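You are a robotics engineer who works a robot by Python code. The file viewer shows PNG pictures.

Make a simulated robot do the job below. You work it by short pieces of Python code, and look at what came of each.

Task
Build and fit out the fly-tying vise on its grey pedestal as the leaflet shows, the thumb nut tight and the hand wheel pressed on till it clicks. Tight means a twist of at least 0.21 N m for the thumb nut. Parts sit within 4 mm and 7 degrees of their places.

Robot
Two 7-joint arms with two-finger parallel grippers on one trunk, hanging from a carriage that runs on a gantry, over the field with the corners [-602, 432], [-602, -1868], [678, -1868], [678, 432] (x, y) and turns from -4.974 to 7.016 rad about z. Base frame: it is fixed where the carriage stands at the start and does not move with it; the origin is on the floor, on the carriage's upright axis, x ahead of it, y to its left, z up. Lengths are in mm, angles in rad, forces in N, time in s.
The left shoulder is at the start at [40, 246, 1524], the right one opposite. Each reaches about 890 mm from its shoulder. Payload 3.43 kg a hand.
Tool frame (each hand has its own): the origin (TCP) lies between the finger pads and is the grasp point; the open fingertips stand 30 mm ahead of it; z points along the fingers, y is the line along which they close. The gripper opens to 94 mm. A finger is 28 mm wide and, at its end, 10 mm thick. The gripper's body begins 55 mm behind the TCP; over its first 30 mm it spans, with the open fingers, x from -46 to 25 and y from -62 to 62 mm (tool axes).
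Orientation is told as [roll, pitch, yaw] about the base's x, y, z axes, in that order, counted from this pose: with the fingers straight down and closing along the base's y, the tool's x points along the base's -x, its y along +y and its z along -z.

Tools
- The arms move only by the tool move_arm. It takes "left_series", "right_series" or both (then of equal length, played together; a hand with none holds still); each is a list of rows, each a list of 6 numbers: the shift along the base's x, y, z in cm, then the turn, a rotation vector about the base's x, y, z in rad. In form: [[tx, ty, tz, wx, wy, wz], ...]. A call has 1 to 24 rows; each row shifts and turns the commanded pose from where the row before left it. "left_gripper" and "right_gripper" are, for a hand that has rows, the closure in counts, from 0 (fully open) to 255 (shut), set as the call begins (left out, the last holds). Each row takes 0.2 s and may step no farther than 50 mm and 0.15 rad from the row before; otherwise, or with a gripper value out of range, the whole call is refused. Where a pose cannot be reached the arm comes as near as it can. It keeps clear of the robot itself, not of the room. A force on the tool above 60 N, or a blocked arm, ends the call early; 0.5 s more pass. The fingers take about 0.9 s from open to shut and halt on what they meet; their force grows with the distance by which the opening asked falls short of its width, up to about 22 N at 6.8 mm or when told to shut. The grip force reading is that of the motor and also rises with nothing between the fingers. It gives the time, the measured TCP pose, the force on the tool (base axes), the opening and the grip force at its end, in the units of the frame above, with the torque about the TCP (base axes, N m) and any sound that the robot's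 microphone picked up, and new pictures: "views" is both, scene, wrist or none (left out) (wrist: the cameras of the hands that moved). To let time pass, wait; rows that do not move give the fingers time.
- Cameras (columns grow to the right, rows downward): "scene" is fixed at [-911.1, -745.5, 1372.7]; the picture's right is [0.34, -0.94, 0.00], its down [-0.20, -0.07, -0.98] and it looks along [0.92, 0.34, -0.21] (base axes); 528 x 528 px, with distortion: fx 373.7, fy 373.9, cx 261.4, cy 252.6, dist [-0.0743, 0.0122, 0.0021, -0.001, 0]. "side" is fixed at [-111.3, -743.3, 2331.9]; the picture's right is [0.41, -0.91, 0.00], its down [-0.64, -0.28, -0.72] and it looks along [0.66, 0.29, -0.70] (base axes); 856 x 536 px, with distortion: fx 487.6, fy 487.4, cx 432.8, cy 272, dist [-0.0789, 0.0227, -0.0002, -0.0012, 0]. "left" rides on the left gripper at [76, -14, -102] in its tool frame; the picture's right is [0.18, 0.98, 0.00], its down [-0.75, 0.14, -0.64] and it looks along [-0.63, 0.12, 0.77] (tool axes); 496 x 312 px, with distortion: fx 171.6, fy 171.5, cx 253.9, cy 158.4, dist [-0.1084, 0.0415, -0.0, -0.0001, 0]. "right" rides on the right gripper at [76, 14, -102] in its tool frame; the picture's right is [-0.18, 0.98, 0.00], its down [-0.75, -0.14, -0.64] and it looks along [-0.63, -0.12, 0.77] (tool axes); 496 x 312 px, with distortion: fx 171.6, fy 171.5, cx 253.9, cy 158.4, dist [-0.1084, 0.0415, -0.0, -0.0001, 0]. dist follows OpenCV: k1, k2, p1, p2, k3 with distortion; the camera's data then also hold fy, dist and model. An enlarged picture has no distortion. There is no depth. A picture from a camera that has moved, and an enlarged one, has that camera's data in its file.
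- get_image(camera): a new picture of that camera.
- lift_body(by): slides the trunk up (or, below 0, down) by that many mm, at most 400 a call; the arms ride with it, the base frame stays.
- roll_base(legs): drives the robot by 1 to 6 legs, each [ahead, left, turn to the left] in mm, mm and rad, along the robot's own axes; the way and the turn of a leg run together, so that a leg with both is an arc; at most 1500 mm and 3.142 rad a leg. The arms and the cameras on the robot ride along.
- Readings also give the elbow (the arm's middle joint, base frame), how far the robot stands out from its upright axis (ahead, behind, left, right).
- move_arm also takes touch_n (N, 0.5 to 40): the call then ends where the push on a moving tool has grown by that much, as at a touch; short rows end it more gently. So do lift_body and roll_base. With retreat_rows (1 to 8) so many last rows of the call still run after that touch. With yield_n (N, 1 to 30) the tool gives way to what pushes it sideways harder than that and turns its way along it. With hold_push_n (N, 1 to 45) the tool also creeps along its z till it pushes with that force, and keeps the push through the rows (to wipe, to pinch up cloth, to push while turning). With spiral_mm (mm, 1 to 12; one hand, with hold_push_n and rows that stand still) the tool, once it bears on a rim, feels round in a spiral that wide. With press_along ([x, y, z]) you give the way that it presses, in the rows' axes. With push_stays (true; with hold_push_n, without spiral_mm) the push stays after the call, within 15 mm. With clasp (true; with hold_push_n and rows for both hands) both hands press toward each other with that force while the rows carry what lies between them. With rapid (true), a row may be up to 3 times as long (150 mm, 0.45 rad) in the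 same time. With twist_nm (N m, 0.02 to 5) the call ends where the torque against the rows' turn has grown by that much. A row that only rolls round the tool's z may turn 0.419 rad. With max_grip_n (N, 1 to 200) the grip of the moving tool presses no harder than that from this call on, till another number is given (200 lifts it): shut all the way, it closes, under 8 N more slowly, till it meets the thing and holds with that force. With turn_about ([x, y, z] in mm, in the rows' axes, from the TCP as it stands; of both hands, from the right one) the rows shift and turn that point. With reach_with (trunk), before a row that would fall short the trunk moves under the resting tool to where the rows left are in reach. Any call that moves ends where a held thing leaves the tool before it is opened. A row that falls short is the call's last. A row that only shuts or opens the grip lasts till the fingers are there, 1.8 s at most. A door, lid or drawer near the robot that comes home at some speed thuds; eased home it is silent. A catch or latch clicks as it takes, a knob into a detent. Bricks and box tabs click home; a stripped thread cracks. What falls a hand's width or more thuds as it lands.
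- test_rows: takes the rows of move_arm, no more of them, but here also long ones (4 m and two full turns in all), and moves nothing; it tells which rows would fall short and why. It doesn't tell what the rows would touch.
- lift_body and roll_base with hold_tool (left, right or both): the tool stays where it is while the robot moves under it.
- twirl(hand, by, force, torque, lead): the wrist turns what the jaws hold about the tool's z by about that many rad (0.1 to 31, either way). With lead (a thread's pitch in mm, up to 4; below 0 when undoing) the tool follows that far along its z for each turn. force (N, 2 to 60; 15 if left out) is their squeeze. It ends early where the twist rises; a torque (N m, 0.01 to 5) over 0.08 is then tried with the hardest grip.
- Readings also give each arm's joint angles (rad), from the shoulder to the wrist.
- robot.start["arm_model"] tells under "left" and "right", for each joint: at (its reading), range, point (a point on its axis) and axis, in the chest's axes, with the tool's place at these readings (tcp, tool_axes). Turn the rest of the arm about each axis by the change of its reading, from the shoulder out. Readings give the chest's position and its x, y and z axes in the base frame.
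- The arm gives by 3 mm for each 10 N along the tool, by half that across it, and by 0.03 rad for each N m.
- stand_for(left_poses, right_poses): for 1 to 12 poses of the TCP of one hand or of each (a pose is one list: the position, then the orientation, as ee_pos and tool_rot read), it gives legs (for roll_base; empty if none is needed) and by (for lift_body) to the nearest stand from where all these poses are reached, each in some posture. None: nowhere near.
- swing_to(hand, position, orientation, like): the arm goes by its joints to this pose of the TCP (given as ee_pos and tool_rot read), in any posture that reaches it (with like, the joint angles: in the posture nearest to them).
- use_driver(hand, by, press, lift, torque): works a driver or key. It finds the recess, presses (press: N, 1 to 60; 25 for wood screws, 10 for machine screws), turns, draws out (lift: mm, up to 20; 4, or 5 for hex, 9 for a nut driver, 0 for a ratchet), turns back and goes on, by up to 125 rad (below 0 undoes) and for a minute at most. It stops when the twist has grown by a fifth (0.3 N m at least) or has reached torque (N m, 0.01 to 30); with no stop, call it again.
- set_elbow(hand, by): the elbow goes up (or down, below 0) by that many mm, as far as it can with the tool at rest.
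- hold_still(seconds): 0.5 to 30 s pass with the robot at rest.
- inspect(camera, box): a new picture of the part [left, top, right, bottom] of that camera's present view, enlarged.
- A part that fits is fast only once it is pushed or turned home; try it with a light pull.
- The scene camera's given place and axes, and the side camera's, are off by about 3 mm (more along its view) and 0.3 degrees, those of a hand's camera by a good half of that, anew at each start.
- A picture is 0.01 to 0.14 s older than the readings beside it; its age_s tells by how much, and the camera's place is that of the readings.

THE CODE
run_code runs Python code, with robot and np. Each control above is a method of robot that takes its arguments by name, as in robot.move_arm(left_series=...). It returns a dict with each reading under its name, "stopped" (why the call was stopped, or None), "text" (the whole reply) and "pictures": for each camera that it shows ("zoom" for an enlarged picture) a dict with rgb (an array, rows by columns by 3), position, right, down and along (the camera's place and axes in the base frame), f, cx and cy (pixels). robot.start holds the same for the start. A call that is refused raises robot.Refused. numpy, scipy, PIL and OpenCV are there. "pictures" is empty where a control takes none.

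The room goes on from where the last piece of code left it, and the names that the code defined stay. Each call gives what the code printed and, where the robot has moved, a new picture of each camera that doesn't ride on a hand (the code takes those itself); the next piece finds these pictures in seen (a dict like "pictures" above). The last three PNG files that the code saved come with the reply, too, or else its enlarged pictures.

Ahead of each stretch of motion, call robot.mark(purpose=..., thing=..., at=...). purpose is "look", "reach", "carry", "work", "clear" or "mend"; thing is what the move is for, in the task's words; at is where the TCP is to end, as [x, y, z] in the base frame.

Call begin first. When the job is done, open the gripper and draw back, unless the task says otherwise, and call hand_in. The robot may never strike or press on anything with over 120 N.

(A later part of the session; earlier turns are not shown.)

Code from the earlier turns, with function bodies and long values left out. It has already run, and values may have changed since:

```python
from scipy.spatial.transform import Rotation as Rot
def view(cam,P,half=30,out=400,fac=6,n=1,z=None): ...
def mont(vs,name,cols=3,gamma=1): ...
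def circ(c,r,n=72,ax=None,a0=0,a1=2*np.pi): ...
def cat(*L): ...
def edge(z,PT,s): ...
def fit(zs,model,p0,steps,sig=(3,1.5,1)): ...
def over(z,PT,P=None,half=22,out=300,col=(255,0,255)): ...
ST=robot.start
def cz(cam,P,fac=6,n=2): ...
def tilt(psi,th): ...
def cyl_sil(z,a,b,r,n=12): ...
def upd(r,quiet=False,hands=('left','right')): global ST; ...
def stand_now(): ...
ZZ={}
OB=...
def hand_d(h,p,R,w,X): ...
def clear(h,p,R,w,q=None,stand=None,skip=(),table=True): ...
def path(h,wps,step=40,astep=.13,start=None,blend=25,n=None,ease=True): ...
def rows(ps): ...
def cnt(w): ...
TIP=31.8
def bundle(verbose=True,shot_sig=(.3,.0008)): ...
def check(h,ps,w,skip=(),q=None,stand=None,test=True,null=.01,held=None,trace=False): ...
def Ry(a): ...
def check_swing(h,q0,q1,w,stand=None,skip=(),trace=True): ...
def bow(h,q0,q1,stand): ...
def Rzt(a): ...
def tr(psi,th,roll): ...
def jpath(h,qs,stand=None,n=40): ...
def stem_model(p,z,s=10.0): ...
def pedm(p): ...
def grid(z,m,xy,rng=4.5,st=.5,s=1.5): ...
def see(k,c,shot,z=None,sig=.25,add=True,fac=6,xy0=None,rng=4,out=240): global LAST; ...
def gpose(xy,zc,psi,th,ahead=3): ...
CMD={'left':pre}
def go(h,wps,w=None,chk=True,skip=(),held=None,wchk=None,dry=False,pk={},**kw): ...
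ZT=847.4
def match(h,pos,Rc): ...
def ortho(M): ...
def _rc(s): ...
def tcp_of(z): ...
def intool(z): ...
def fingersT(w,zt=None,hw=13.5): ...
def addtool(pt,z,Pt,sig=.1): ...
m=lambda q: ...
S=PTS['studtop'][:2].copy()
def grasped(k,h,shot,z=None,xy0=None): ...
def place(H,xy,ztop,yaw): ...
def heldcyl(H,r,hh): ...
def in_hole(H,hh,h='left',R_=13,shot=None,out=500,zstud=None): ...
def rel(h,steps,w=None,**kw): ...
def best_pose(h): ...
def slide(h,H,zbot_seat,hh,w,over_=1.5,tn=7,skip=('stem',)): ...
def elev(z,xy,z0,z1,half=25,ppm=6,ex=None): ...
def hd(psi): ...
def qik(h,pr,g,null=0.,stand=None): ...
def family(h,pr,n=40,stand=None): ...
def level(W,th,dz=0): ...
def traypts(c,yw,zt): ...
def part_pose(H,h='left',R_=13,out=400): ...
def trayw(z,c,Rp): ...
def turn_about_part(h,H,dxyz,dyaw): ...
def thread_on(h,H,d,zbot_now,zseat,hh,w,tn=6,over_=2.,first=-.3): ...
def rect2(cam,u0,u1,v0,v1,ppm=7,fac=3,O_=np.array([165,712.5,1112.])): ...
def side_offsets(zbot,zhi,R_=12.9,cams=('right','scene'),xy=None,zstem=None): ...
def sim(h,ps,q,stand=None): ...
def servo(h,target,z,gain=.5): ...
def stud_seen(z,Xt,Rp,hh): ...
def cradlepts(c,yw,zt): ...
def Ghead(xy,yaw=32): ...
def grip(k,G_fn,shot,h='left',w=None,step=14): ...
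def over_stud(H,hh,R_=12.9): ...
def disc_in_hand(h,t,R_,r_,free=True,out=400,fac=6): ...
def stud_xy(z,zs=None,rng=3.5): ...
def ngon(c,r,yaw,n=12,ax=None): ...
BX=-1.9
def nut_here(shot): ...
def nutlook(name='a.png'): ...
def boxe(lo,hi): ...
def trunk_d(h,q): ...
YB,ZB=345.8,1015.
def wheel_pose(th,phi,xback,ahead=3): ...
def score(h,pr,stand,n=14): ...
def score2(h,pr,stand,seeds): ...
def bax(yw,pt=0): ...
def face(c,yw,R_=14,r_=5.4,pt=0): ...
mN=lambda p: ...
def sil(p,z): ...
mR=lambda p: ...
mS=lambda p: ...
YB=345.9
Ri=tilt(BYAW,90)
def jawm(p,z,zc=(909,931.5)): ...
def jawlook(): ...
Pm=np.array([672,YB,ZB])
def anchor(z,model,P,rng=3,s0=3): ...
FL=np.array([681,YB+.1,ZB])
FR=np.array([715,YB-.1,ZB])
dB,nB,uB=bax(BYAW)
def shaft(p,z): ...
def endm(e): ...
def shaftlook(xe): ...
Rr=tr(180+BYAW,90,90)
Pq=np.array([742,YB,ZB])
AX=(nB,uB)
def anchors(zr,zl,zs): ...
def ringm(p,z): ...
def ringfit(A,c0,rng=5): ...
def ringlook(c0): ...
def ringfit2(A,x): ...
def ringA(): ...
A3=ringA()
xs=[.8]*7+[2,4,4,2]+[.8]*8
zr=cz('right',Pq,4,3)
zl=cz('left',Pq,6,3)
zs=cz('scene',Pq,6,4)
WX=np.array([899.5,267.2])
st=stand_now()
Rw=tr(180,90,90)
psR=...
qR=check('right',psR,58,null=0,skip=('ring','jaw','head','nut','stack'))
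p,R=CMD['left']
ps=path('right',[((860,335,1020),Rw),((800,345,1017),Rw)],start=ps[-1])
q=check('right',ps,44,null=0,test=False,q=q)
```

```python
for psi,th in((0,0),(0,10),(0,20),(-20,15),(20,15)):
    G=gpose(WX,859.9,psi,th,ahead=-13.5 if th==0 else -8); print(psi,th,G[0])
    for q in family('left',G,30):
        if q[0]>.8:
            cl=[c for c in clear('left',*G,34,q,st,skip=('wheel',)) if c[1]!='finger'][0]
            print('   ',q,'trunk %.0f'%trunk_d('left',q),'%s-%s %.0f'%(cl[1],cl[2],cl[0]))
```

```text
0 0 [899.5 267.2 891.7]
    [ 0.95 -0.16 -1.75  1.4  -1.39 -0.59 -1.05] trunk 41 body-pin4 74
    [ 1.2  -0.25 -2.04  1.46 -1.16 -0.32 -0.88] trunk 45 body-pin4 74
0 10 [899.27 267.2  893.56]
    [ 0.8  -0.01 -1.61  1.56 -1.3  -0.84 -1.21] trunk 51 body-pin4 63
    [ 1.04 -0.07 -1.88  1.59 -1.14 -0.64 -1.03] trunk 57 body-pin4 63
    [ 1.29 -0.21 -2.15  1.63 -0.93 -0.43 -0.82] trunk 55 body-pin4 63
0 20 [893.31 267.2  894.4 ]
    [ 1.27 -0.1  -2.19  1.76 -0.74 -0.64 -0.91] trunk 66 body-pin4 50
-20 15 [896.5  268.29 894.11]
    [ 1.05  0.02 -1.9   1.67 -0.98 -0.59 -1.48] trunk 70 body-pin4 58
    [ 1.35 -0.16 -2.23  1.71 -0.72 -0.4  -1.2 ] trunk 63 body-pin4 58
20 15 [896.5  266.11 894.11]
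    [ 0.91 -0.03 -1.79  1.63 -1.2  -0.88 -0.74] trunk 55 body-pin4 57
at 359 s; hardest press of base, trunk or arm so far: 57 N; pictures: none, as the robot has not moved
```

```python
p,R=CMD['left']; th=15; psi=0
G=gpose(WX,859.9,psi,th,ahead=-7)
for V in ([(p+[-4,-3,48],R),((700,350,1112),tilt(0,90)),((820,360,1125),tilt(0,75)),((900,330,1085),tilt(0,45)),((892,275,985),tilt(psi,th+7))],
          [(p+[-4,-3,48],R),((700,370,1112),tilt(0,90)),((830,400,1120),tilt(0,72)),((915,350,1070),tilt(0,38)),((892,275,975),tilt(psi,th+5))]):
    ps=path('left',V+[(G[0]+[-3,0,35],G[1]),G],start=CMD['left'])
    q=check('left',ps,34,null=0,test=False,skip=('wheel',),trace=True); print('  trunk',trunk_d('left',q))
    HL=(np.array([860,370,1125.]),tilt(0,90+th/2))
    ps2=path('left',[(G[0]+[-3,0,40],G[1]),((905,320,1050),tilt(0,38)),((895,365,1120),tilt(0,70)),HL],start=ps[-1])
    q2=check('left',ps2,19,null=0,test=False,q=q,skip=('wheel',),trace=True)
    ps3=path('left',[((700,355,1115),tilt(0,92)),((642,344,1075),Ri),((644,346,1018),Ri)],start=ps2[-1])
    q3=check('left',ps3,34,null=0,test=False,q=q2,skip=('wheel',))
```

```text
0 [ 0.49  1.17 -2.1   2.1   0.85  0.51 -2.65] [ 244.  462. 1257.] 0.0
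    2 [ 0.56  1.29 -2.11  2.3   0.76  0.45 -2.72] [ 225.  462. 1292.] 0.0
    4 [ 0.65  1.22 -2.04  2.43  0.67  0.17 -2.72] [ 245.  479. 1281.] 0.0
    6 [ 0.78  1.03 -1.94  2.46  0.55 -0.27 -2.61] [ 303.  512. 1253.] 0.0
    8 [ 0.94  0.82 -1.86  2.42  0.28 -0.68 -2.33] [ 377.  545. 1246.] 0.0
    10 [ 1.14  0.57 -1.77  2.33 -0.37 -0.89 -1.65] [ 474.  572. 1271.] 0.0
    12 [ 1.17  0.31 -1.71  2.17 -0.93 -0.86 -1.13] [ 566.  558. 1270.] 0.0
    14 [ 1.12  0.09 -1.76  1.96 -1.18 -0.78 -0.93] [ 626.  521. 1248.] 0.0
    16 [ 1.03  0.   -1.85  1.71 -1.11 -0.72 -1.05] [ 644.  491. 1221.] 0.0
rows 17 ik err 0.0 margin 0.05 J2min -0.00 q [ 1.01 -0.   -1.87  1.67 -1.05 -0.73 -1.1 ] elbow [ 642.  487. 1214.]
  clear: ['finger-nut 1@1.5', 'finger-head 3@0.5', 'finger-stack 6@0', 'finger-jaw 7@0.5', 'finger-stem 12@0', 'finger-table 13@17', 'body-jaw 15@2']
  trunk 64.4018567141139
    0 [ 1.01 -0.   -1.87  1.67 -1.05 -0.73 -1.1 ] [ 642.  487. 1214.] 0.0
    2 [ 1.08  0.05 -1.8   1.84 -1.16 -0.74 -0.98] [ 636.  507. 1236.] 0.0
    4 [ 1.16  0.24 -1.74  2.07 -0.98 -0.82 -1.1 ] [ 586.  548. 1262.] 0.0
    6 [ 1.16  0.45 -1.77  2.23 -0.54 -0.88 -1.48] [ 516.  570. 1271.] 0.0
    8 [ 1.1   0.63 -1.87  2.29  0.06 -0.78 -2.01] [ 452.  567. 1262.] 0.0
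    10 [ 0.99  0.72 -1.91  2.29  0.43 -0.54 -2.34] [ 412.  553. 1243.] 0.0
    12 [ 0.85  0.76 -1.95  2.23  0.67 -0.22 -2.52] [ 388.  532. 1220.] 0.0
    14 [ 0.78  0.76 -1.96  2.16  0.8   0.02 -2.56] [ 380.  519. 1205.] 0.0
rows 14 ik err 0.0 margin 0.21 J2min 0.00 q [ 0.78  0.76 -1.96  2.16  0.8   0.02 -2.56] elbow [ 380.  519. 1205.]
  clear: ['wrist-nut -2@14', 'wrist-stem 5@14', 'finger-table 13@0', 'wrist-stack 13@14', 'wrist-head 14@14', 'wrist-jaw 18@14', 'body-nut 19@14']
rows 9 ik err 0.0 margin 0.13 J2min 0.81 q [ 0.57  1.16 -2.22  2.09  0.92  0.51 -2.63] elbow [ 251.  471. 1258.]
  clear: ['wrist-nut -2@0', 'wrist-stem 5@0', 'finger-head 7@9', 'finger-jaw 7@8.5', 'finger-nut 7@7.5', 'finger-stack 10@9', 'wrist-stack 13@0']
    0 [ 0.49  1.17 -2.1   2.1   0.85  0.51 -2.65] [ 244.  462. 1257.] 0.0
    2 [ 0.57  1.3  -2.11  2.3   0.75  0.45 -2.71] [ 224.  462. 1295.] 0.0
    4 [ 0.7   1.25 -2.02  2.41  0.64  0.18 -2.64] [ 242.  481. 1291.] 0.0
    6 [ 0.86  1.08 -1.9   2.41  0.44 -0.25 -2.47] [ 297.  519. 1273.] 0.0
    8 [ 1.04  0.86 -1.83  2.37  0.11 -0.61 -2.14] [ 374.  556. 1272.] 0.0
    10 [ 1.21  0.58 -1.77  2.27 -0.46 -0.79 -1.56] [ 475.  580. 1290.] 0.0
    12 [ 1.26  0.28 -1.73  2.1  -0.95 -0.75 -1.09] [ 577.  564. 1295.] 0.0
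    14 [ 1.18  0.09 -1.81  1.96 -1.13 -0.73 -0.91] [ 633.  528. 1267.] 0.0
    16 [ 1.08 -0.02 -1.9   1.72 -1.08 -0.69 -1.01] [ 653.  494. 1234.] 0.0
rows 17 ik err 0.0 margin 0.09 J2min -0.02 q [ 1.06 -0.02 -1.93  1.67 -1.02 -0.69 -1.06] elbow [ 652.  490. 1227.]
  clear: ['finger-nut 0@1.5', 'finger-head 3@0.5', 'finger-stack 6@0', 'finger-jaw 7@0.5', 'finger-stem 12@0', 'finger-table 13@17', 'body-jaw 15@2']
  trunk 64.51751098251131
    0 [ 1.06 -0.02 -1.93  1.67 -1.02 -0.69 -1.06] [ 652.  490. 1227.] 0.0
    2 [ 1.13  0.03 -1.85  1.84 -1.12 -0.71 -0.95] [ 645.  511. 1251.] 0.0
    4 [ 1.22  0.22 -1.8   2.07 -0.94 -0.8  -1.06] [ 595.  552. 1279.] 0.0
    6 [ 1.23  0.44 -1.83  2.23 -0.51 -0.87 -1.44] [ 525.  575. 1288.] 0.0
    8 [ 1.17  0.61 -1.94  2.29  0.1  -0.78 -1.98] [ 462.  574. 1276.] 0.0
    10 [ 1.06  0.7  -1.99  2.29  0.48 -0.55 -2.32] [ 422.  561. 1255.] 0.0
    12 [ 0.92  0.74 -2.02  2.23  0.73 -0.23 -2.51] [ 398.  541. 1228.] 0.0
    14 [ 0.84  0.74 -2.04  2.16  0.86  0.   -2.54] [ 391.  528. 1212.] 0.0
rows 14 ik err 0.0 margin 0.21 J2min -0.02 q [ 0.84  0.74 -2.04  2.16  0.86  0.   -2.54] elbow [ 391.  528. 1212.]
  clear: ['wrist-nut -2@14', 'wrist-stem 4@14', 'wrist-stack 13@14', 'finger-table 13@0', 'wrist-head 14@14', 'wrist-jaw 18@14', 'body-nut 19@14']
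rows 9 ik err 0.0 margin 0.13 J2min 0.79 q [ 0.64  1.13 -2.31  2.09  0.97  0.49 -2.61] elbow [ 259.  479. 1257.]
  clear: ['wrist-nut -2@0', 'wrist-stem 4@0', 'finger-head 7@9', 'finger-jaw 7@8.5', 'finger-nut 7@7.5', 'finger-stack 10@9', 'wrist-stack 13@0']
at 359 s; hardest press of base, trunk or arm so far: 57 N; pictures: none, as the robot has not moved
```

```python
def handpts(h,w):
    s=-1 if h=='left' else 1; P=[]
    def bx(lo,hi,n=(3,3,5)): return np.array(np.meshgrid(*[np.linspace(a,b,k) for a,b,k in zip(lo,hi,n)])).reshape(3,-1).T
    for g in(1,-1): P+= [bx([-14,g*w/2,0],[14,g*(w/2+10),31]),bx([-15,g*w/2,-55],[15,g*(w/2+15),5])]
    P+=[bx([-25,-50,-108],[25,50,-55],(3,6,4)),bx([-46,-30,-125],[0,30,-58])]
    u=np.random.default_rng(0).normal(size=(40,3)); u/=np.linalg.norm(u,axis=1)[:,None]; P.append(np.array([81,s*15,-108])+22*u)
    return np.vstack(P)
def pair(psL,psR,wL,wR):
    HP=handpts('right',wR); worst=(1e9,)
    for i,(a,b) in enumerate(zip(psL,psR)):
        X=HP@b[1].T+b[0]
        for n,d in hand_d('left',a[0],a[1],wL,X).items():
            if d.min()<worst[0]: worst=(round(float(d.min()),1),n,i)
    print('  hands apart',worst)
def pad(ps,n,front=0):
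    ps=[ps[0]]*front+list(ps); return ps+[ps[-1]]*(n-len(ps))
def mv2(psL,psR,wL=None,wR=None,**kw):
    a=dict(left_series=rows(psL),right_series=rows(psR))
    if wL is not None: a['left_gripper']=cnt(wL)
    if wR is not None: a['right_gripper']=cnt(wR)
    r=upd(robot.move_arm(**a,**kw))
    for h,ps in(('left',psL),('right',psR)): CMD[h]=ps[-1] if not r['stopped'] else best_pose(h)
    return r
p,R=CMD['left']; th=12; G=gpose(WX,859.9,0,th,ahead=-10); print(G[0])
psL=path('left',[(p+[-9,-2,22],R),(p+[-6,-2,60],R),((700,370,1118),tilt(0,90)),((830,395,1125),tilt(0,72)),((910,345,1070),tilt(0,38)),((890,275,985),tilt(0,th+5)),(G[0]+[-5,0,40],G[1])],start=CMD['left'],blend=14)
pr,Rr_=CMD['right']
psR=path('right',[(pr+[45,0,0],Rr_),((920,335,1060),tr(180,87,90)),((1030,330,1110),tr(180,80,90))],start=CMD['right'])
n=max(len(psL),len(psR)); psL=pad(psL,n); psR=pad(psR,n)
q=check('left',psL,32,null=0,test=False,skip=('wheel',)); qR=check('right',psR,40,null=0,test=False); pair(psL,psR,32,58)
print(robot.test_rows(left_series=rows(psL),right_series=rows(psR))['text'])
```

```text
[896.09 267.2  893.81]
rows 17 ik err 0.0 margin 0.07 J2min -0.05 q [ 1.13 -0.05 -1.87  1.75 -1.2  -0.62 -0.89] elbow [ 666.  495. 1250.]
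  clear: ['finger-head 2@0', 'finger-nut 4@0', 'finger-stack 6@0', 'finger-jaw 6@0.5', 'finger-stem 12@0', 'body-jaw 17@0', 'body-nut 32@5']
rows 17 ik err 0.0 margin 0.22 J2min 0.58 q [ 1.16  0.94 -1.53  1.51 -1.25  1.17 -1.57] elbow [1224.   61. 1312.]
  clear: ['finger-head 5@0', 'finger-nut 6@0', 'finger-ring 8@0', 'finger-stack 8@0', 'finger-jaw 14@0', 'finger-stem 14@0', 'wrist-orange 73@2.5']
  hands apart (36.0, 'finger', 0)
every row is in reach
at 359 s; hardest press of base, trunk or arm so far: 57 N; pictures: scene, side
```

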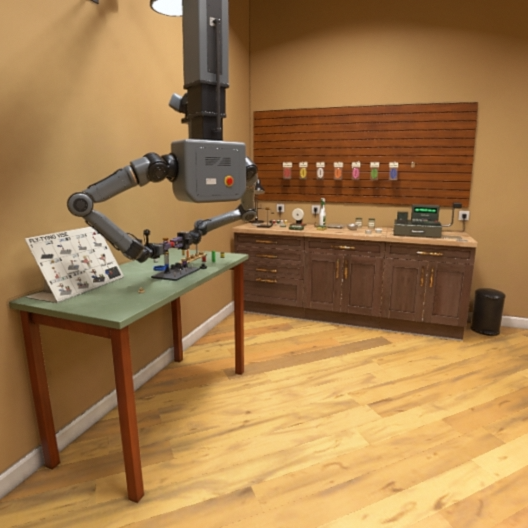

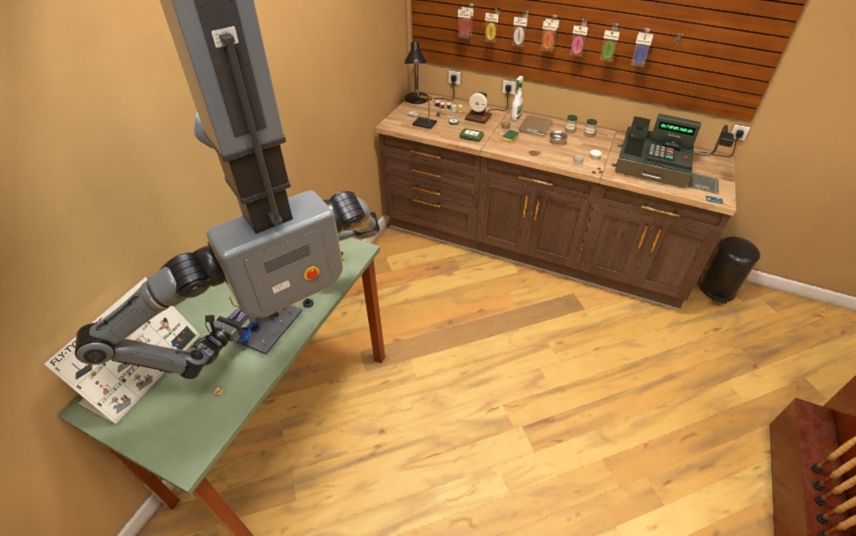

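```python
robot.mark(purpose='clear',thing='white ring',at=[1030.,330.,1110.])
r=upd(robot.move_arm(left_series=[[0]*6],right_series=[[0]*6],left_gripper=cnt(32),right_gripper=cnt(36)))
zr=cz('right',Pq,4,2); zl=cz('left',Pm,4,2); zs=cz('scene',Pq,6,3)
mont([view(None,Pq-[15,0,0],32,480,z=zr),view(None,Pm,36,480,z=zl),view(None,Pq-[35,0,0],50,480,z=zs)],'a.png',3,.8)
```

```text
t=360.1 stopped=None
  left [ 649.5  345.5 1019. ] rpy [-1.533, 1.567, 1.605] F [0.2, -0.6, 0.6] T [-0.02, -0.01, 0.0] open 32.2 grip 0.2 
     q [ 0.48  1.17 -2.1   2.1   0.85  0.5  -2.65] elbow [245.3, 462.9, 1254.9]
  right [ 744.1  345.6 1017.1] rpy [-1.572, 0.001, -1.575] F [0.0, -0.4, -0.3] T [-0.01, 0.01, 0.02] open 35.7 grip 0.1 
     q [ 0.62  0.55 -1.36  1.64 -0.77  0.73 -1.27] elbow [1119.8, 92.4, 1159.7]
  text: left joints allow a turn about the tool's z of: [0.349, -5.585] | right joints allow a turn about the tool's z of: [4.538, -2.443] | hardest press of base, trunk or arm so far: 57 N | stops so far: 1
at 360 s; hardest press of base, trunk or arm so far: 57 N; pictures: scene, side, a.png
```

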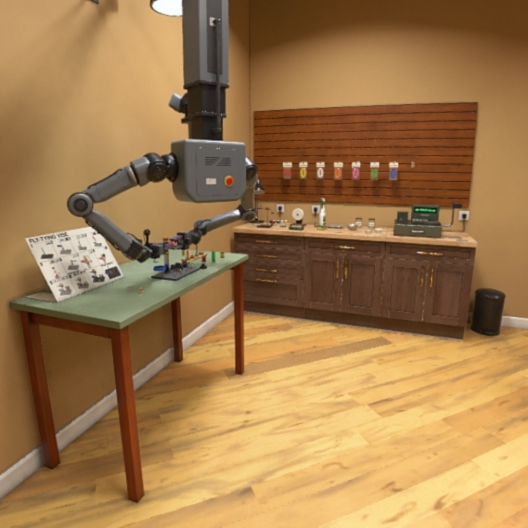

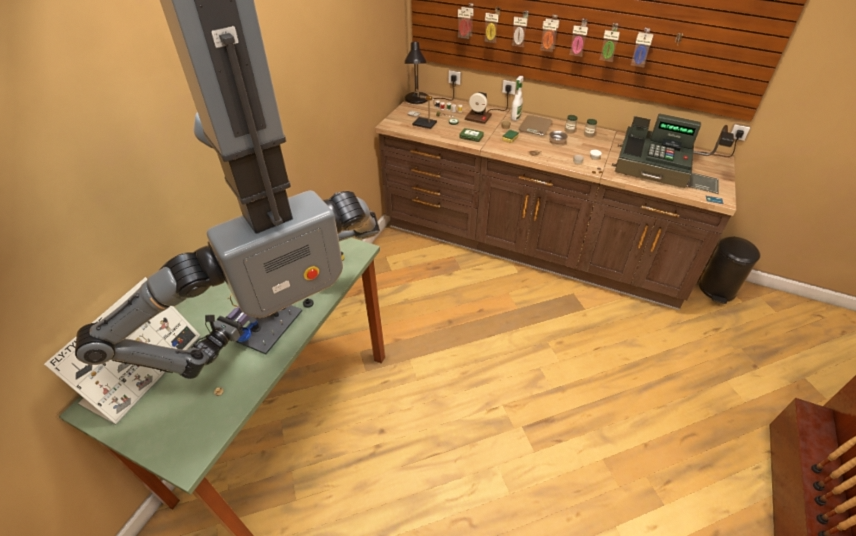

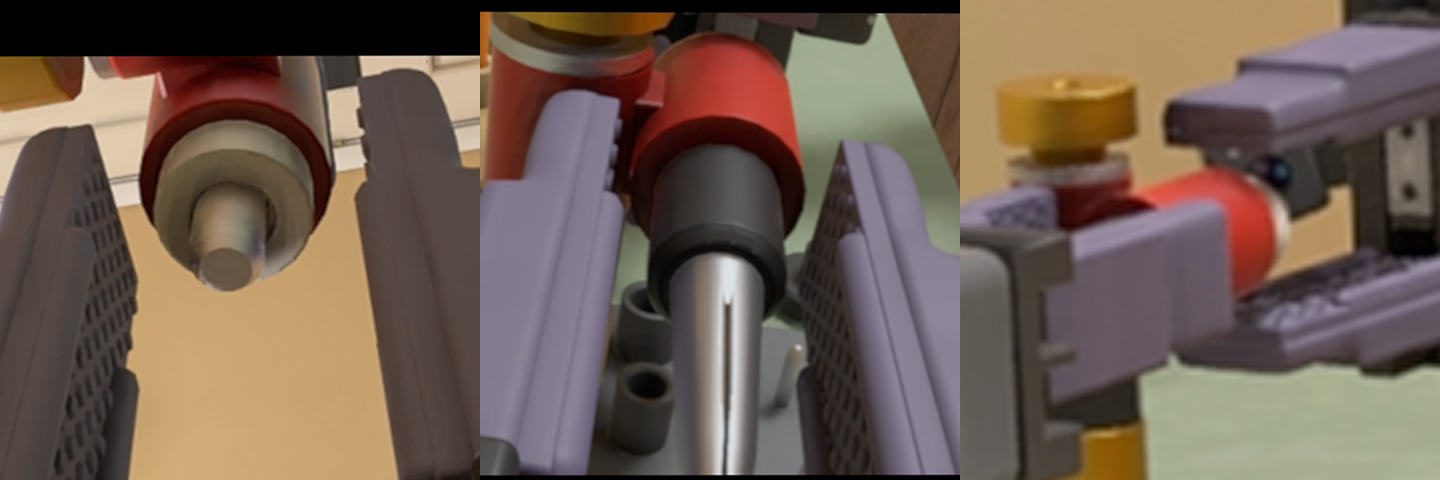

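```python
robot.mark(purpose='reach',thing='hand wheel',at=[float(a) for a in G[0]])
r=mv2(psL,psR,None,58)
OB.pop('ring',None); OB['jaw']=np.vstack([OB['jaw'],[[x,YB+11*np.cos(a),ZB+11*np.sin(a)] for x in(715,722) for a in np.linspace(0,6.28,12,endpoint=False)]])
im=see('wheel','left',20,add=False,out=450); z=ZZ['wheel','left',20]; pc,Rc=tcp_of(z); print(pc,LAST)
zs=cz('scene',Pq-[40,0,0],6,3); zr=cz('right',Pq,6,2)
mont([im,view(None,[*WX,865],40,450,z=cz('left',[*WX,865],4,2)),view(None,Pq-[55,0,0],60,450,z=zs)],'a.png',3,.7)
```

```text
t=364.0 stopped=None
  left [891.5 269.8 934.1] rpy [0.001, 0.212, -3.14] F [0.0, 0.7, 0.6] T [-0.04, 0.0, 0.01] open 32.2 grip 0.1 
     q [ 1.12 -0.04 -1.86  1.75 -1.2  -0.63 -0.91] elbow [660.9, 496.7, 1247.7]
  right [1028.5  328.1 1111.5] rpy [-1.395, 0.003, -1.572] F [0.5, -0.9, -0.5] T [0.0, -0.03, 0.02] open 57.7 grip 0.1 
     q [ 1.15  0.94 -1.52  1.52 -1.24  1.16 -1.55] elbow [1222.1, 57.3, 1314.6]
  text: left joints allow a turn about the tool's z of: [2.443, -4.014] | right joints allow a turn about the tool's z of: [4.538, -2.269] | hardest press of base, trunk or arm so far: 57 N | stops so far: 1
wheel left d [-1.74  1.59] [9.49 5.45] 0.34
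[890.14 269.68 934.07] [897.95 269.09   9.49   5.45]
at 364 s; hardest press of base, trunk or arm so far: 57 N; pictures: scene, side, a.png
```

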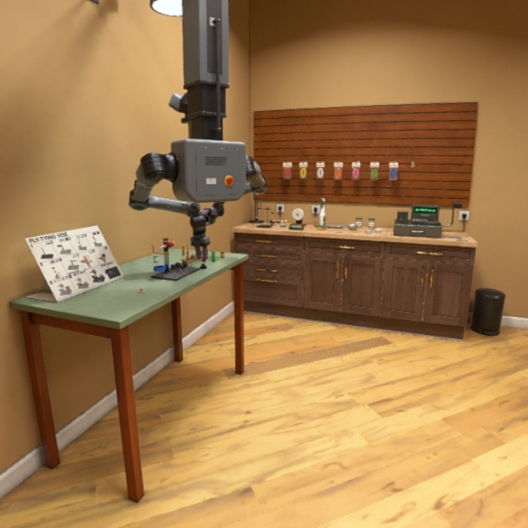

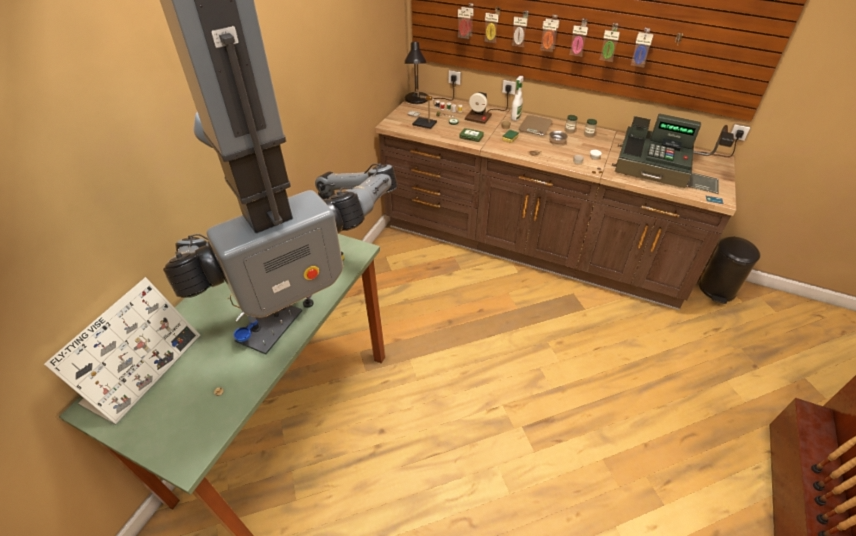

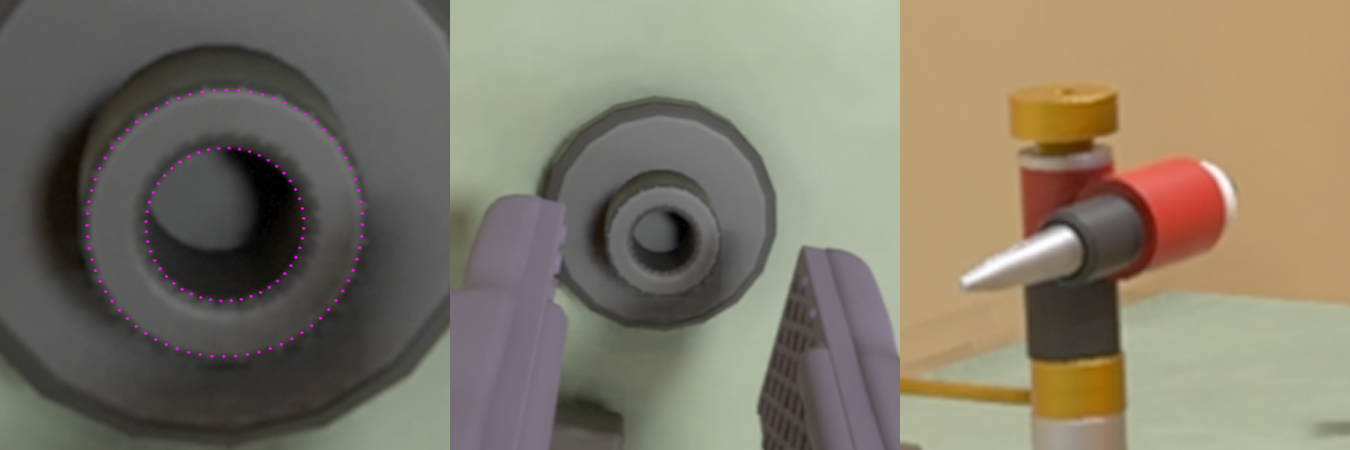

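```python
r=rel('left',[[3,-.4,-10],[3,-.3,-14],[.3,0,-10],[0,0,-5.5]])
im=see('wheel','left',21,add=False,out=450); z=ZZ['wheel','left',21]; pc,Rc=tcp_of(z); print(pc,LAST,Rc.T@(np.array([*LAST[:2],872.5])-pc), G[1].T@(np.array([*WX,872.5])-G[0]))
zs=cz('scene',[*WX,870],6,4); zr=cz('right',[*WX,870],5,2)
mont([im,elev(zs,WX,840,900,32,7),view(None,[*WX,870],40,450,z=zr)],'a.png',3,.7)
```

```text
t=365.1 stopped=None
  left [898.9 266.  895.2] rpy [0.001, 0.214, -3.14] F [-0.1, -0.1, -0.8] T [-0.01, -0.05, -0.02] open 32.2 grip 0.0 
     q [ 1.06 -0.05 -1.92  1.63 -1.07 -0.64 -1.03] elbow [664.6, 484.9, 1228.5]
  text: left joints allow a turn about the tool's z of: [2.443, -6.283] | hardest press of base, trunk or arm so far: 57 N | stops so far: 1
wheel left d [-1.3  -0.88] [9.41 5.43] 0.32
[897.85 265.4  894.37] [898.4  266.61   9.41   5.43] [-4.1  -1.31 21.48] [-1.1   0.   21.55]
at 365 s; hardest press of base, trunk or arm so far: 57 N; pictures: scene, side, a.png
```

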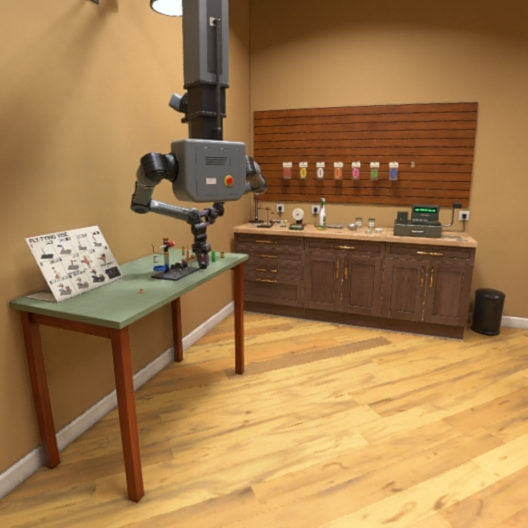

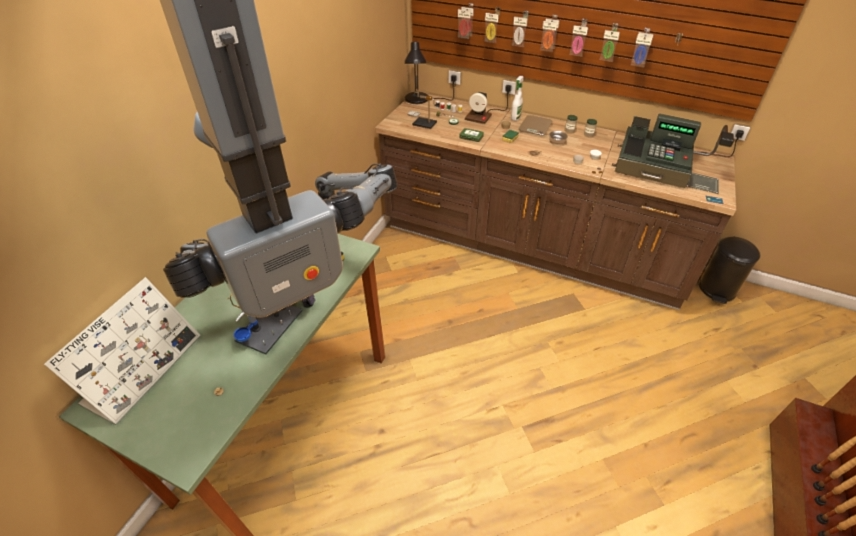

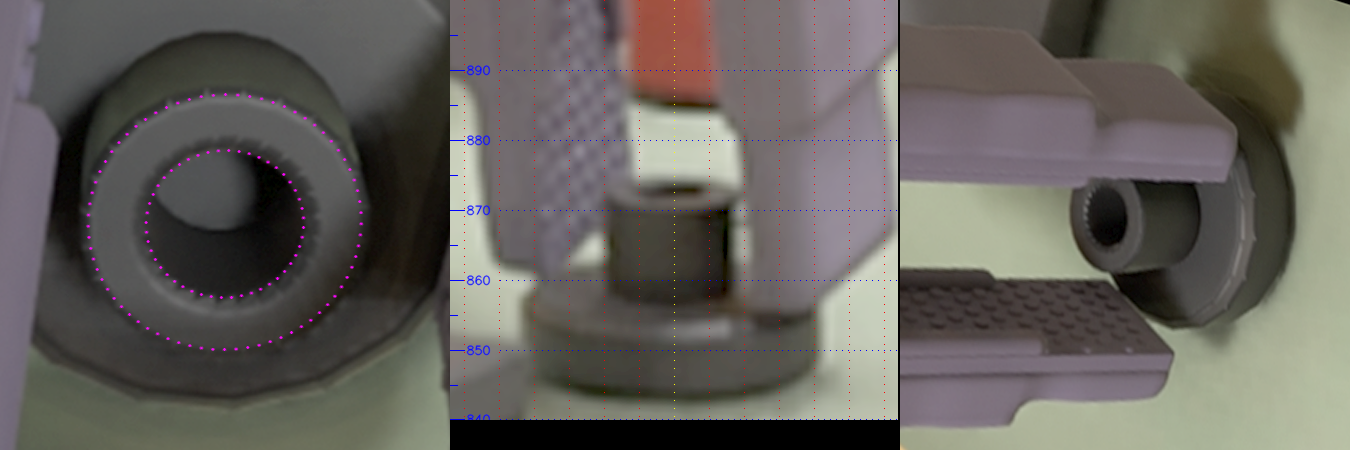

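```python
r=rel('left',[[0,0.9,-.5],[0,0,0],[0,0,0],[0,0,0]],0)
im=see('wheel','left',22,add=False,out=450,rng=2.5); z=ZZ['wheel','left',22]; pc,Rc=tcp_of(z); hubT=Rc.T@(np.array([*LAST[:2],872.5])-pc); print(hubT)
z3=cz('left',[*WX,860],3.5,3); pc,Rc=tcp_of(z3); cw=pc+Rc@hubT
def discm(p): 
    P,T=ngon([p[0],p[1],ZT+1.5],p[2],np.radians(p[3]),16); k=P[:,0]>p[0]+8; return P[k],T[k]
b=max([(edge(z3,discm([*cw[:2],r_,a]),1.5).mean(),r_,a) for r_ in np.arange(19.5,23,.25) for a in np.arange(0,22.5,2)]); print(b)
pd,s=fit(z3,discm,[*cw[:2],b[1],b[2]],[.1,.1,.1,1],sig=(1.5,)); print(pd,cw,s)
mont([im,over(z3,discm(pd),P=[*cw[:2],855],half=30,out=600)],'a.png',2,.7)
HW=(hubT-[BX,0,0],Rc.T.copy())   # hub-end centre in the tool, and the wheel's axes (z toward the hub)
```

```text
t=365.9 stopped=None
  left [897.8 268.1 894.3] rpy [0.001, 0.214, -3.14] F [0.1, -0.6, 0.0] T [-0.02, 0.0, 0.02] open 19.0 grip 22.2 
     q [ 1.06 -0.05 -1.92  1.64 -1.07 -0.64 -1.03] elbow [663.2, 483.5, 1232.1]
  text: left joints allow a turn about the tool's z of: [2.443, -6.283] | hardest press of base, trunk or arm so far: 57 N | stops so far: 1
wheel left d [-2.08  0.76] [9.81 5.49] 0.27
[-4.19  0.23 21.93]
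(np.float64(0.3246995111662672), np.float64(21.75), np.float64(8.0))
[898.75 268.38  20.91   6.98] [897.61 268.25 872.5 ] 0.34462203743791175
at 366 s; hardest press of base, trunk or arm so far: 57 N; pictures: scene, side, a.png
```

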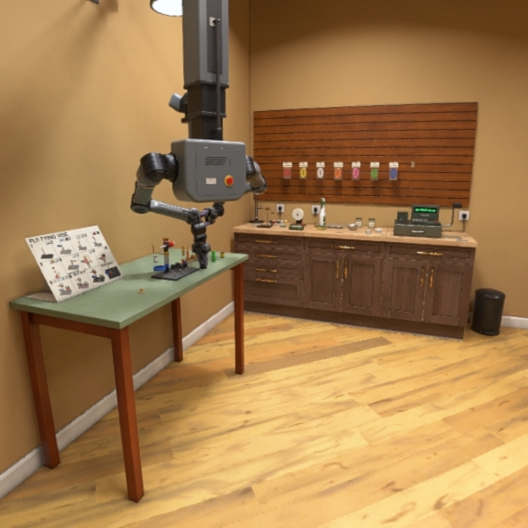

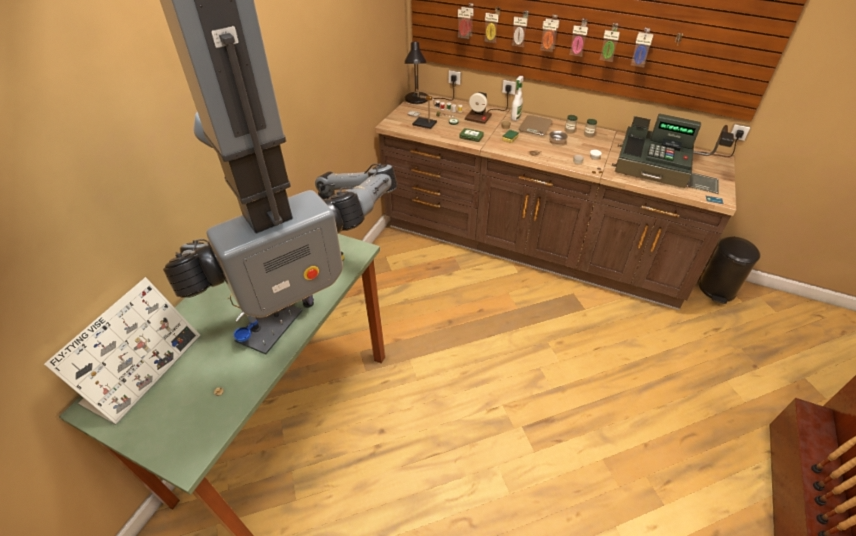

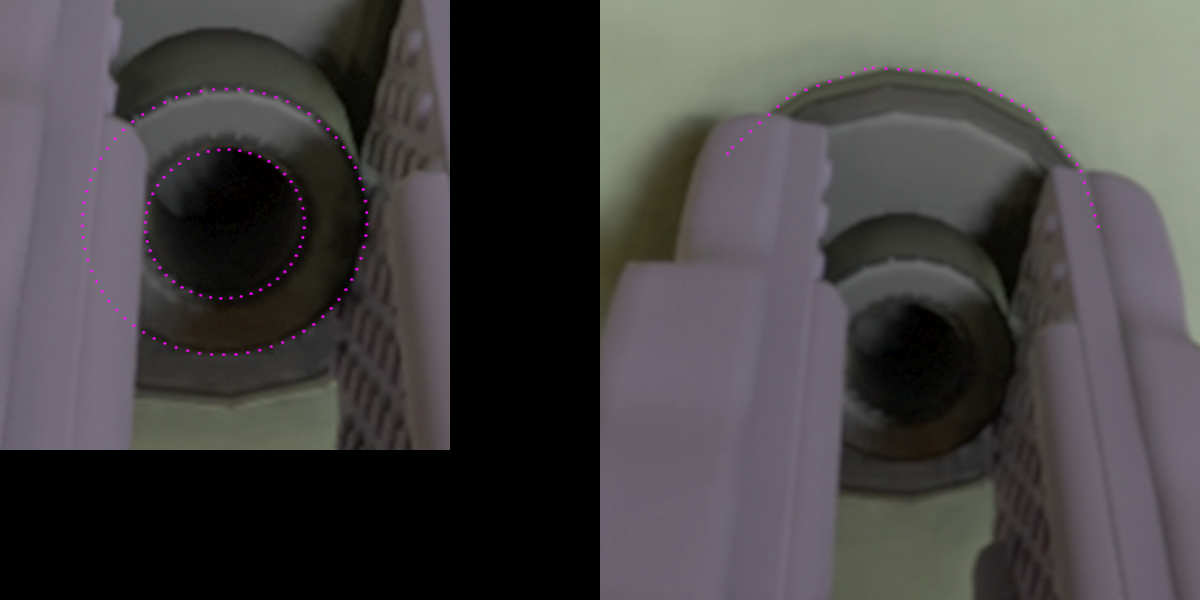

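```python
OB.pop('wheel',None)
def wheel_in(pR): 
    Rw_=pR[1]@HW[1]; hub=pR[0]+pR[1]@HW[0]; return hub-25*Rw_[:,2],Rw_
def take_pose(pR,gap):
    back,Rw_=wheel_in(pR); zR=Rw_[:,2]; yR=-(Rw_@hd(7)); return back+(10.5-TIP-gap)*zR,np.stack([np.cross(yR,zR),yR,zR],1)
WH=np.array([HW[0]+HW[1]@[r_*np.cos(a),r_*np.sin(a),z_] for r_,z_ in((21.5,-25),(21.5,-14)) for a in np.linspace(0,6.28,12,endpoint=False)])
p,R=CMD['left']; HL=(np.array([875,375,1150.]),tilt(0,92))
psL=path('left',[(p+[0,0,40],R),((897,310,1030),tilt(0,33)),((888,360,1115),tilt(0,65)),HL],start=CMD['left'])
T0=take_pose(HL,26); print(T0)
psR=path('right',[T0],start=CMD['right'],n=6); n=len(psL); psR=pad(psR,n,front=n-len(psR))
q=check('left',psL,19,null=0,test=False,held=WH); qR=check('right',psR,58,null=0,test=False); pair(psL,psR,19,58)
print('wheel to right hand',min(min(d.min() for d in hand_d('right',b[0],b[1],58,WH@a[1].T+a[0]).values()) for a,b in zip(psL,psR)))
psR2=psR+path('right',[take_pose(HL,0)],start=psR[-1],step=15)[1:]; psL2=pad(psL,len(psR2)); pair(psL2,psR2,19,58); pair(psL2[-1:],psR2[-1:],19,42)
print(robot.test_rows(left_series=rows(psL2),right_series=rows(psR2))['text'])
```

```text
(array([ 968.14,  375.01, 1135.58]), array([[-0.02, -0.18, -0.98],
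       [ 0.99, -0.12, -0.  ],
       [-0.12, -0.98,  0.18]]))
rows 13 ik err 0.0 margin 0.19 J2min -0.05 q [ 0.92  0.75 -2.    2.25  0.75 -0.18 -2.51] elbow [ 395.  542. 1232.]
  clear: ['finger-table 13@0', 'held-ped 19@0.5', 'finger-ped 31@0', 'wrist-nut 37@13', 'wrist-stem 39@13', 'wrist-stack 53@13', 'j5-nut 54@13']
rows 13 ik err 0.0 margin 0.22 J2min 0.76 q [ 0.95  0.76 -1.33  1.42 -1.19  1.35 -1.35] elbow [1194.   96. 1256.]
  clear: ['wrist-silver 121@13', 'cam-orange 129@13', 'body-orange 131@13', 'cam-silver 139@11.5', 'body-silver 141@13', 'finger-orange 145@13', 'finger-green 158@0']
  hands apart (34.8, 'finger', 13)
wheel to right hand 18.01026231454742
  hands apart (13.5, 'finger', 16)
  hands apart (9.9, 'finger', 0)
every row is in reach
at 366 s; hardest press of base, trunk or arm so far: 57 N; pictures: scene, side
```

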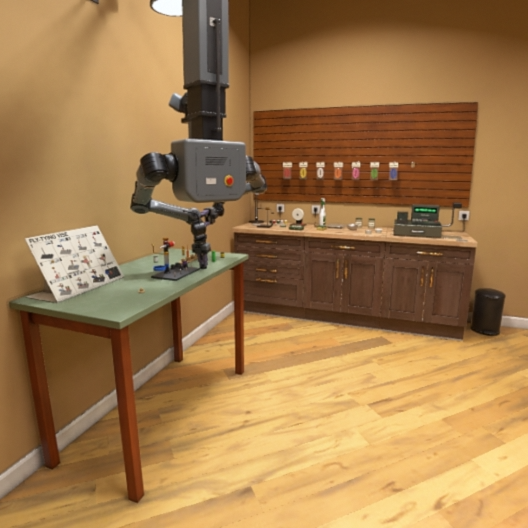

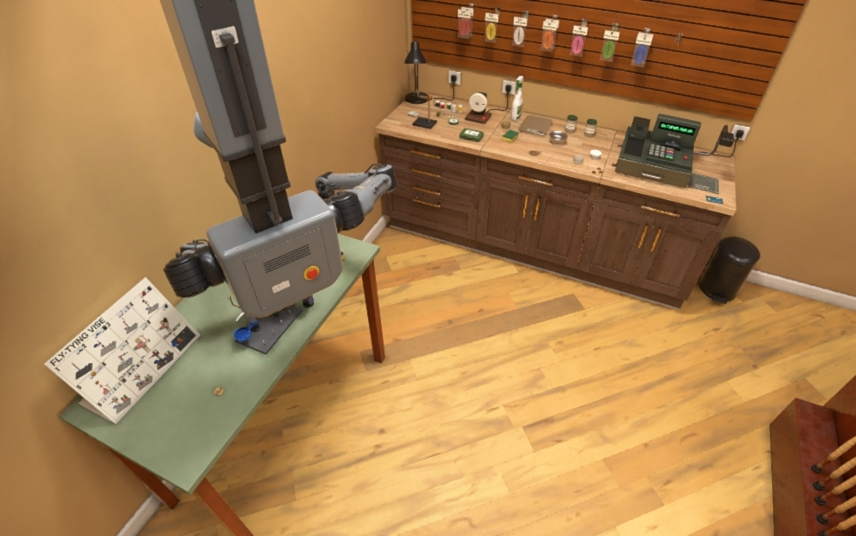

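```python
robot.mark(purpose='carry',thing='hand wheel',at=HL[0].tolist())
r=mv2(psL,psR)
bl=best_pose('left'); back,Rwh=wheel_in(bl); print(back,Rwh)
zr=cz('right',back,3,3); zl=cz('left',back,3,3); zs=cz('scene',back,6,3)
mont([view(None,back,45,480,z=z) for z in(zr,zl,zs)],'a.png',3,.6)
```

```text
t=369.0 stopped=None
  left [ 876.   375.5 1151.1] rpy [3.059, 1.536, -0.085] F [-0.2, 0.5, 0.2] T [0.0, 0.04, 0.02] open 19.0 grip 22.3 
     q [ 0.93  0.76 -2.    2.25  0.75 -0.18 -2.5 ] elbow [395.1, 539.6, 1234.3]
  right [ 966.8  374.8 1136.1] rpy [-1.748, -0.117, -1.545] F [0.7, -1.1, -0.4] T [0.01, 0.01, -0.04] open 57.7 grip 0.0 
     q [ 0.95  0.76 -1.32  1.44 -1.17  1.34 -1.32] elbow [1194.3, 92.6, 1256.4]
  text: left joints allow a turn about the tool's z of: [0.524, -5.585] | right joints allow a turn about the tool's z of: [4.538, -3.491] | hardest press of base, trunk or arm so far: 57 N | stops so far: 1
[ 922.06  375.5  1143.76] [[ 0.18 -0.   -0.98]
 [ 0.    1.   -0.  ]
 [ 0.98 -0.    0.18]]
at 369 s; hardest press of base, trunk or arm so far: 57 N; pictures: scene, side, a.png
```

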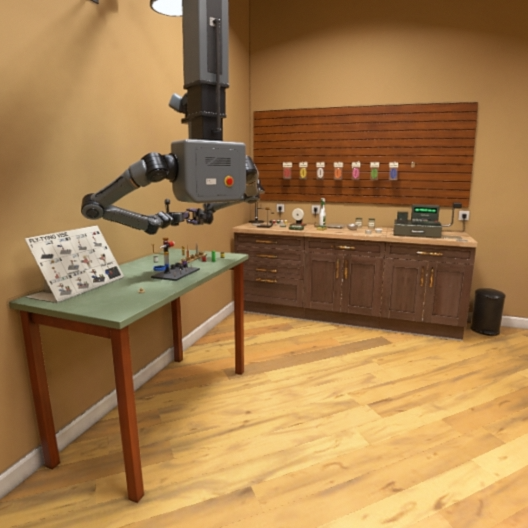

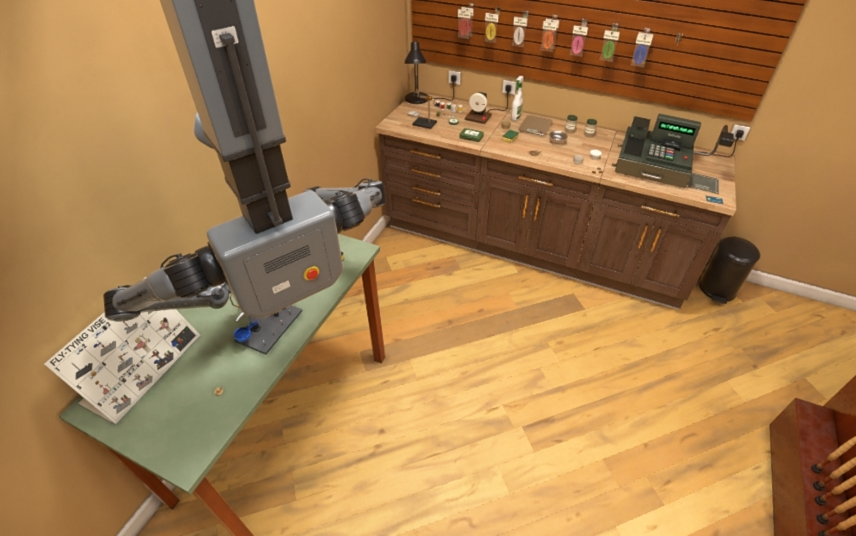

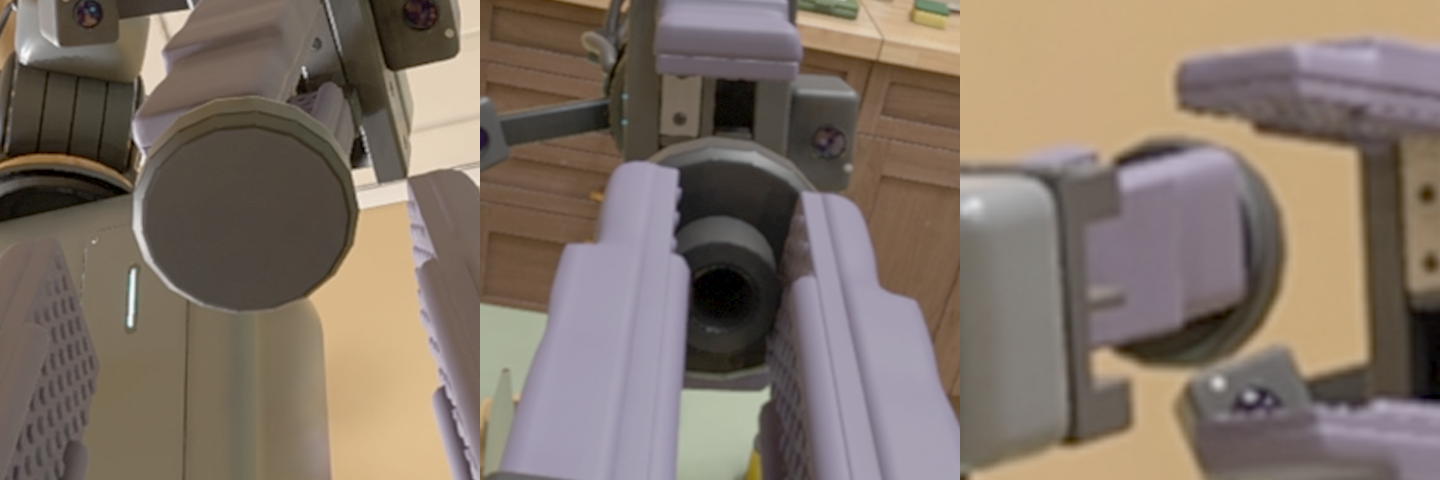

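```python
def wheelT(p,full_=True):
    # p: centre of the back face in the right tool frame, tilt x,y, polygon phase, apothems
    Rr_=Rot.from_rotvec([p[3],p[4],0]).as_matrix(); ax=(Rr_[:,0],Rr_[:,1]); c=np.array(p[:3]); ph=np.radians(p[5])
    a=ngon(c,WD[0],ph,16,ax); b=ngon(c+WD[2]*Rr_[:,2],WD[1],ph,16,ax); d=ngon(c+WD[3]*Rr_[:,2],WD[1],ph,16,ax); k=d[0][:,0]-c[0]>12
    kb=b[0][:,0]-c[0]>-4
    return cat(a,(b[0][kb],b[1][kb]),(d[0][k],d[1][k]))
WD=[19.5,21.2,2,8.5]
zT=intool(zr); pc,Rc=tcp_of(zr); t0=Rc.T@(back-pc); print('expected',t0)
q=grid(zT,lambda q:wheelT([q[0],q[1],t0[2],0,0,0]),t0[:2],7,.5,3)
def mm(p):
    WD[:]=p[5:9]; return wheelT([p[0],p[1],t0[2],p[2],p[3],p[4]])
p,s=fit(zT,mm,[*q,0,0,0,19.5,21.2,2,8.5],[.3,.3,.01,.01,2,.2,.2,.3,.3],sig=(3,2,1.2)); print(p,s); PW=p
ims=[over(zT,mm(p),half=30,out=500)]
# right fingers and the wheel as seen by the left camera and the scene camera
br=best_pose('right'); F=fingersT(ST['right_opening']); FW=(F[0]@br[1].T+br[0],F[1]@br[1].T)
Wm=cat(*[circ(back+d*Rwh[:,2],21.4,40,ax=(Rwh[:,0],Rwh[:,1])) for d in(2,8.5)],circ(back+25*Rwh[:,2],9.5,20,ax=(Rwh[:,0],Rwh[:,1])))
ims+=[over(z,cat(FW,Wm),P=back,half=45,out=500) for z in(zl,zs)]
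mont(ims,'a.png',3,.6)
```

```text
expected [-0.79 -0.35 46.24]
[ 4.11  2.16 -0.03 -0.1   4.82 19.88 19.93 -0.46  8.85] 0.38713571986383183
at 369 s; hardest press of base, trunk or arm so far: 57 N; pictures: a.png
```

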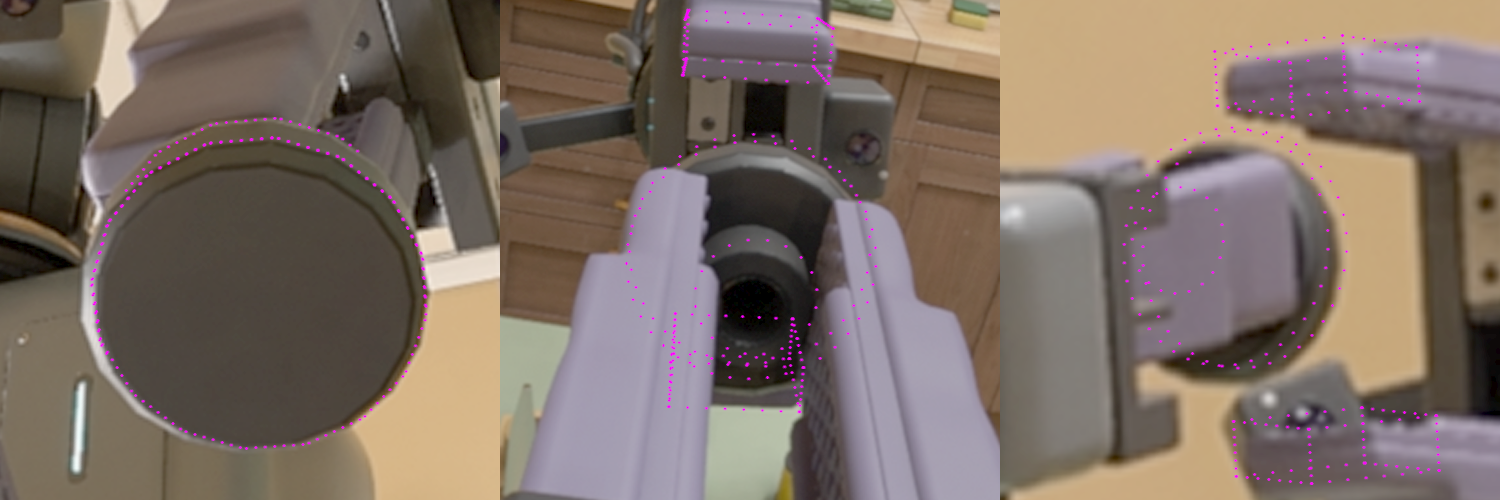

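```python
def wheelT(p):
    Rr_=Rot.from_rotvec([p[3],p[4],0]).as_matrix(); ax=(Rr_[:,0],Rr_[:,1]); c=np.array(p[:3]); ph=np.radians(p[5])
    a=ngon(c,WD[0],ph,16,ax); b=ngon(c+WD[2]*Rr_[:,2],WD[1],ph,16,ax); d=ngon(c+WD[3]*Rr_[:,2],WD[1],ph,16,ax); k=d[0][:,0]-c[0]>12
    kb=b[0][:,0]-c[0]>-8
    return cat(a,(b[0][kb],b[1][kb]),(d[0][k],d[1][k]))
zr=cz('right',back+[0,3,0],4.5,4); zT=intool(zr)
WD[:]=[18.6,20.6,2,8.5]
def mm(p):
    WD[:]=p[3:7]; return wheelT([p[0],p[1],48,0,0,p[2]])
b=max([(edge(zT,mm([x,y,a,*WD]),2).mean(),x,y,a) for x in np.arange(0,5,.5) for y in np.arange(0,4,.5) for a in(-6,-3,0,3,6)]); print(b)
p,s=fit(zT,mm,[*b[1:],18.6,20.6,2,8.5],[.2,.2,1,.15,.15,.2,.2],sig=(2,1.2)); print(p,s); PW=p
m2=lambda q:wheelT([q[0],q[1],48,q[2],q[3],q[4]]); p2,s=fit(zT,m2,[p[0],p[1],0,0,p[2]],[.2,.2,.01,.01,1],sig=(1.5,)); print(p2,s)
mont([over(zT,mm(p),half=28,out=700)],'a.png',1,.6)
```

```text
(np.float64(0.29882301364205227), np.float64(0.0), np.float64(2.0), 0)
[ 1.09  1.27  2.03 19.16 19.68  0.75  8.49] 0.325884267480369
[ 1.11  1.24 -0.03 -0.    3.32] 0.3389029059123838
at 369 s; hardest press of base, trunk or arm so far: 57 N; pictures: a.png
```

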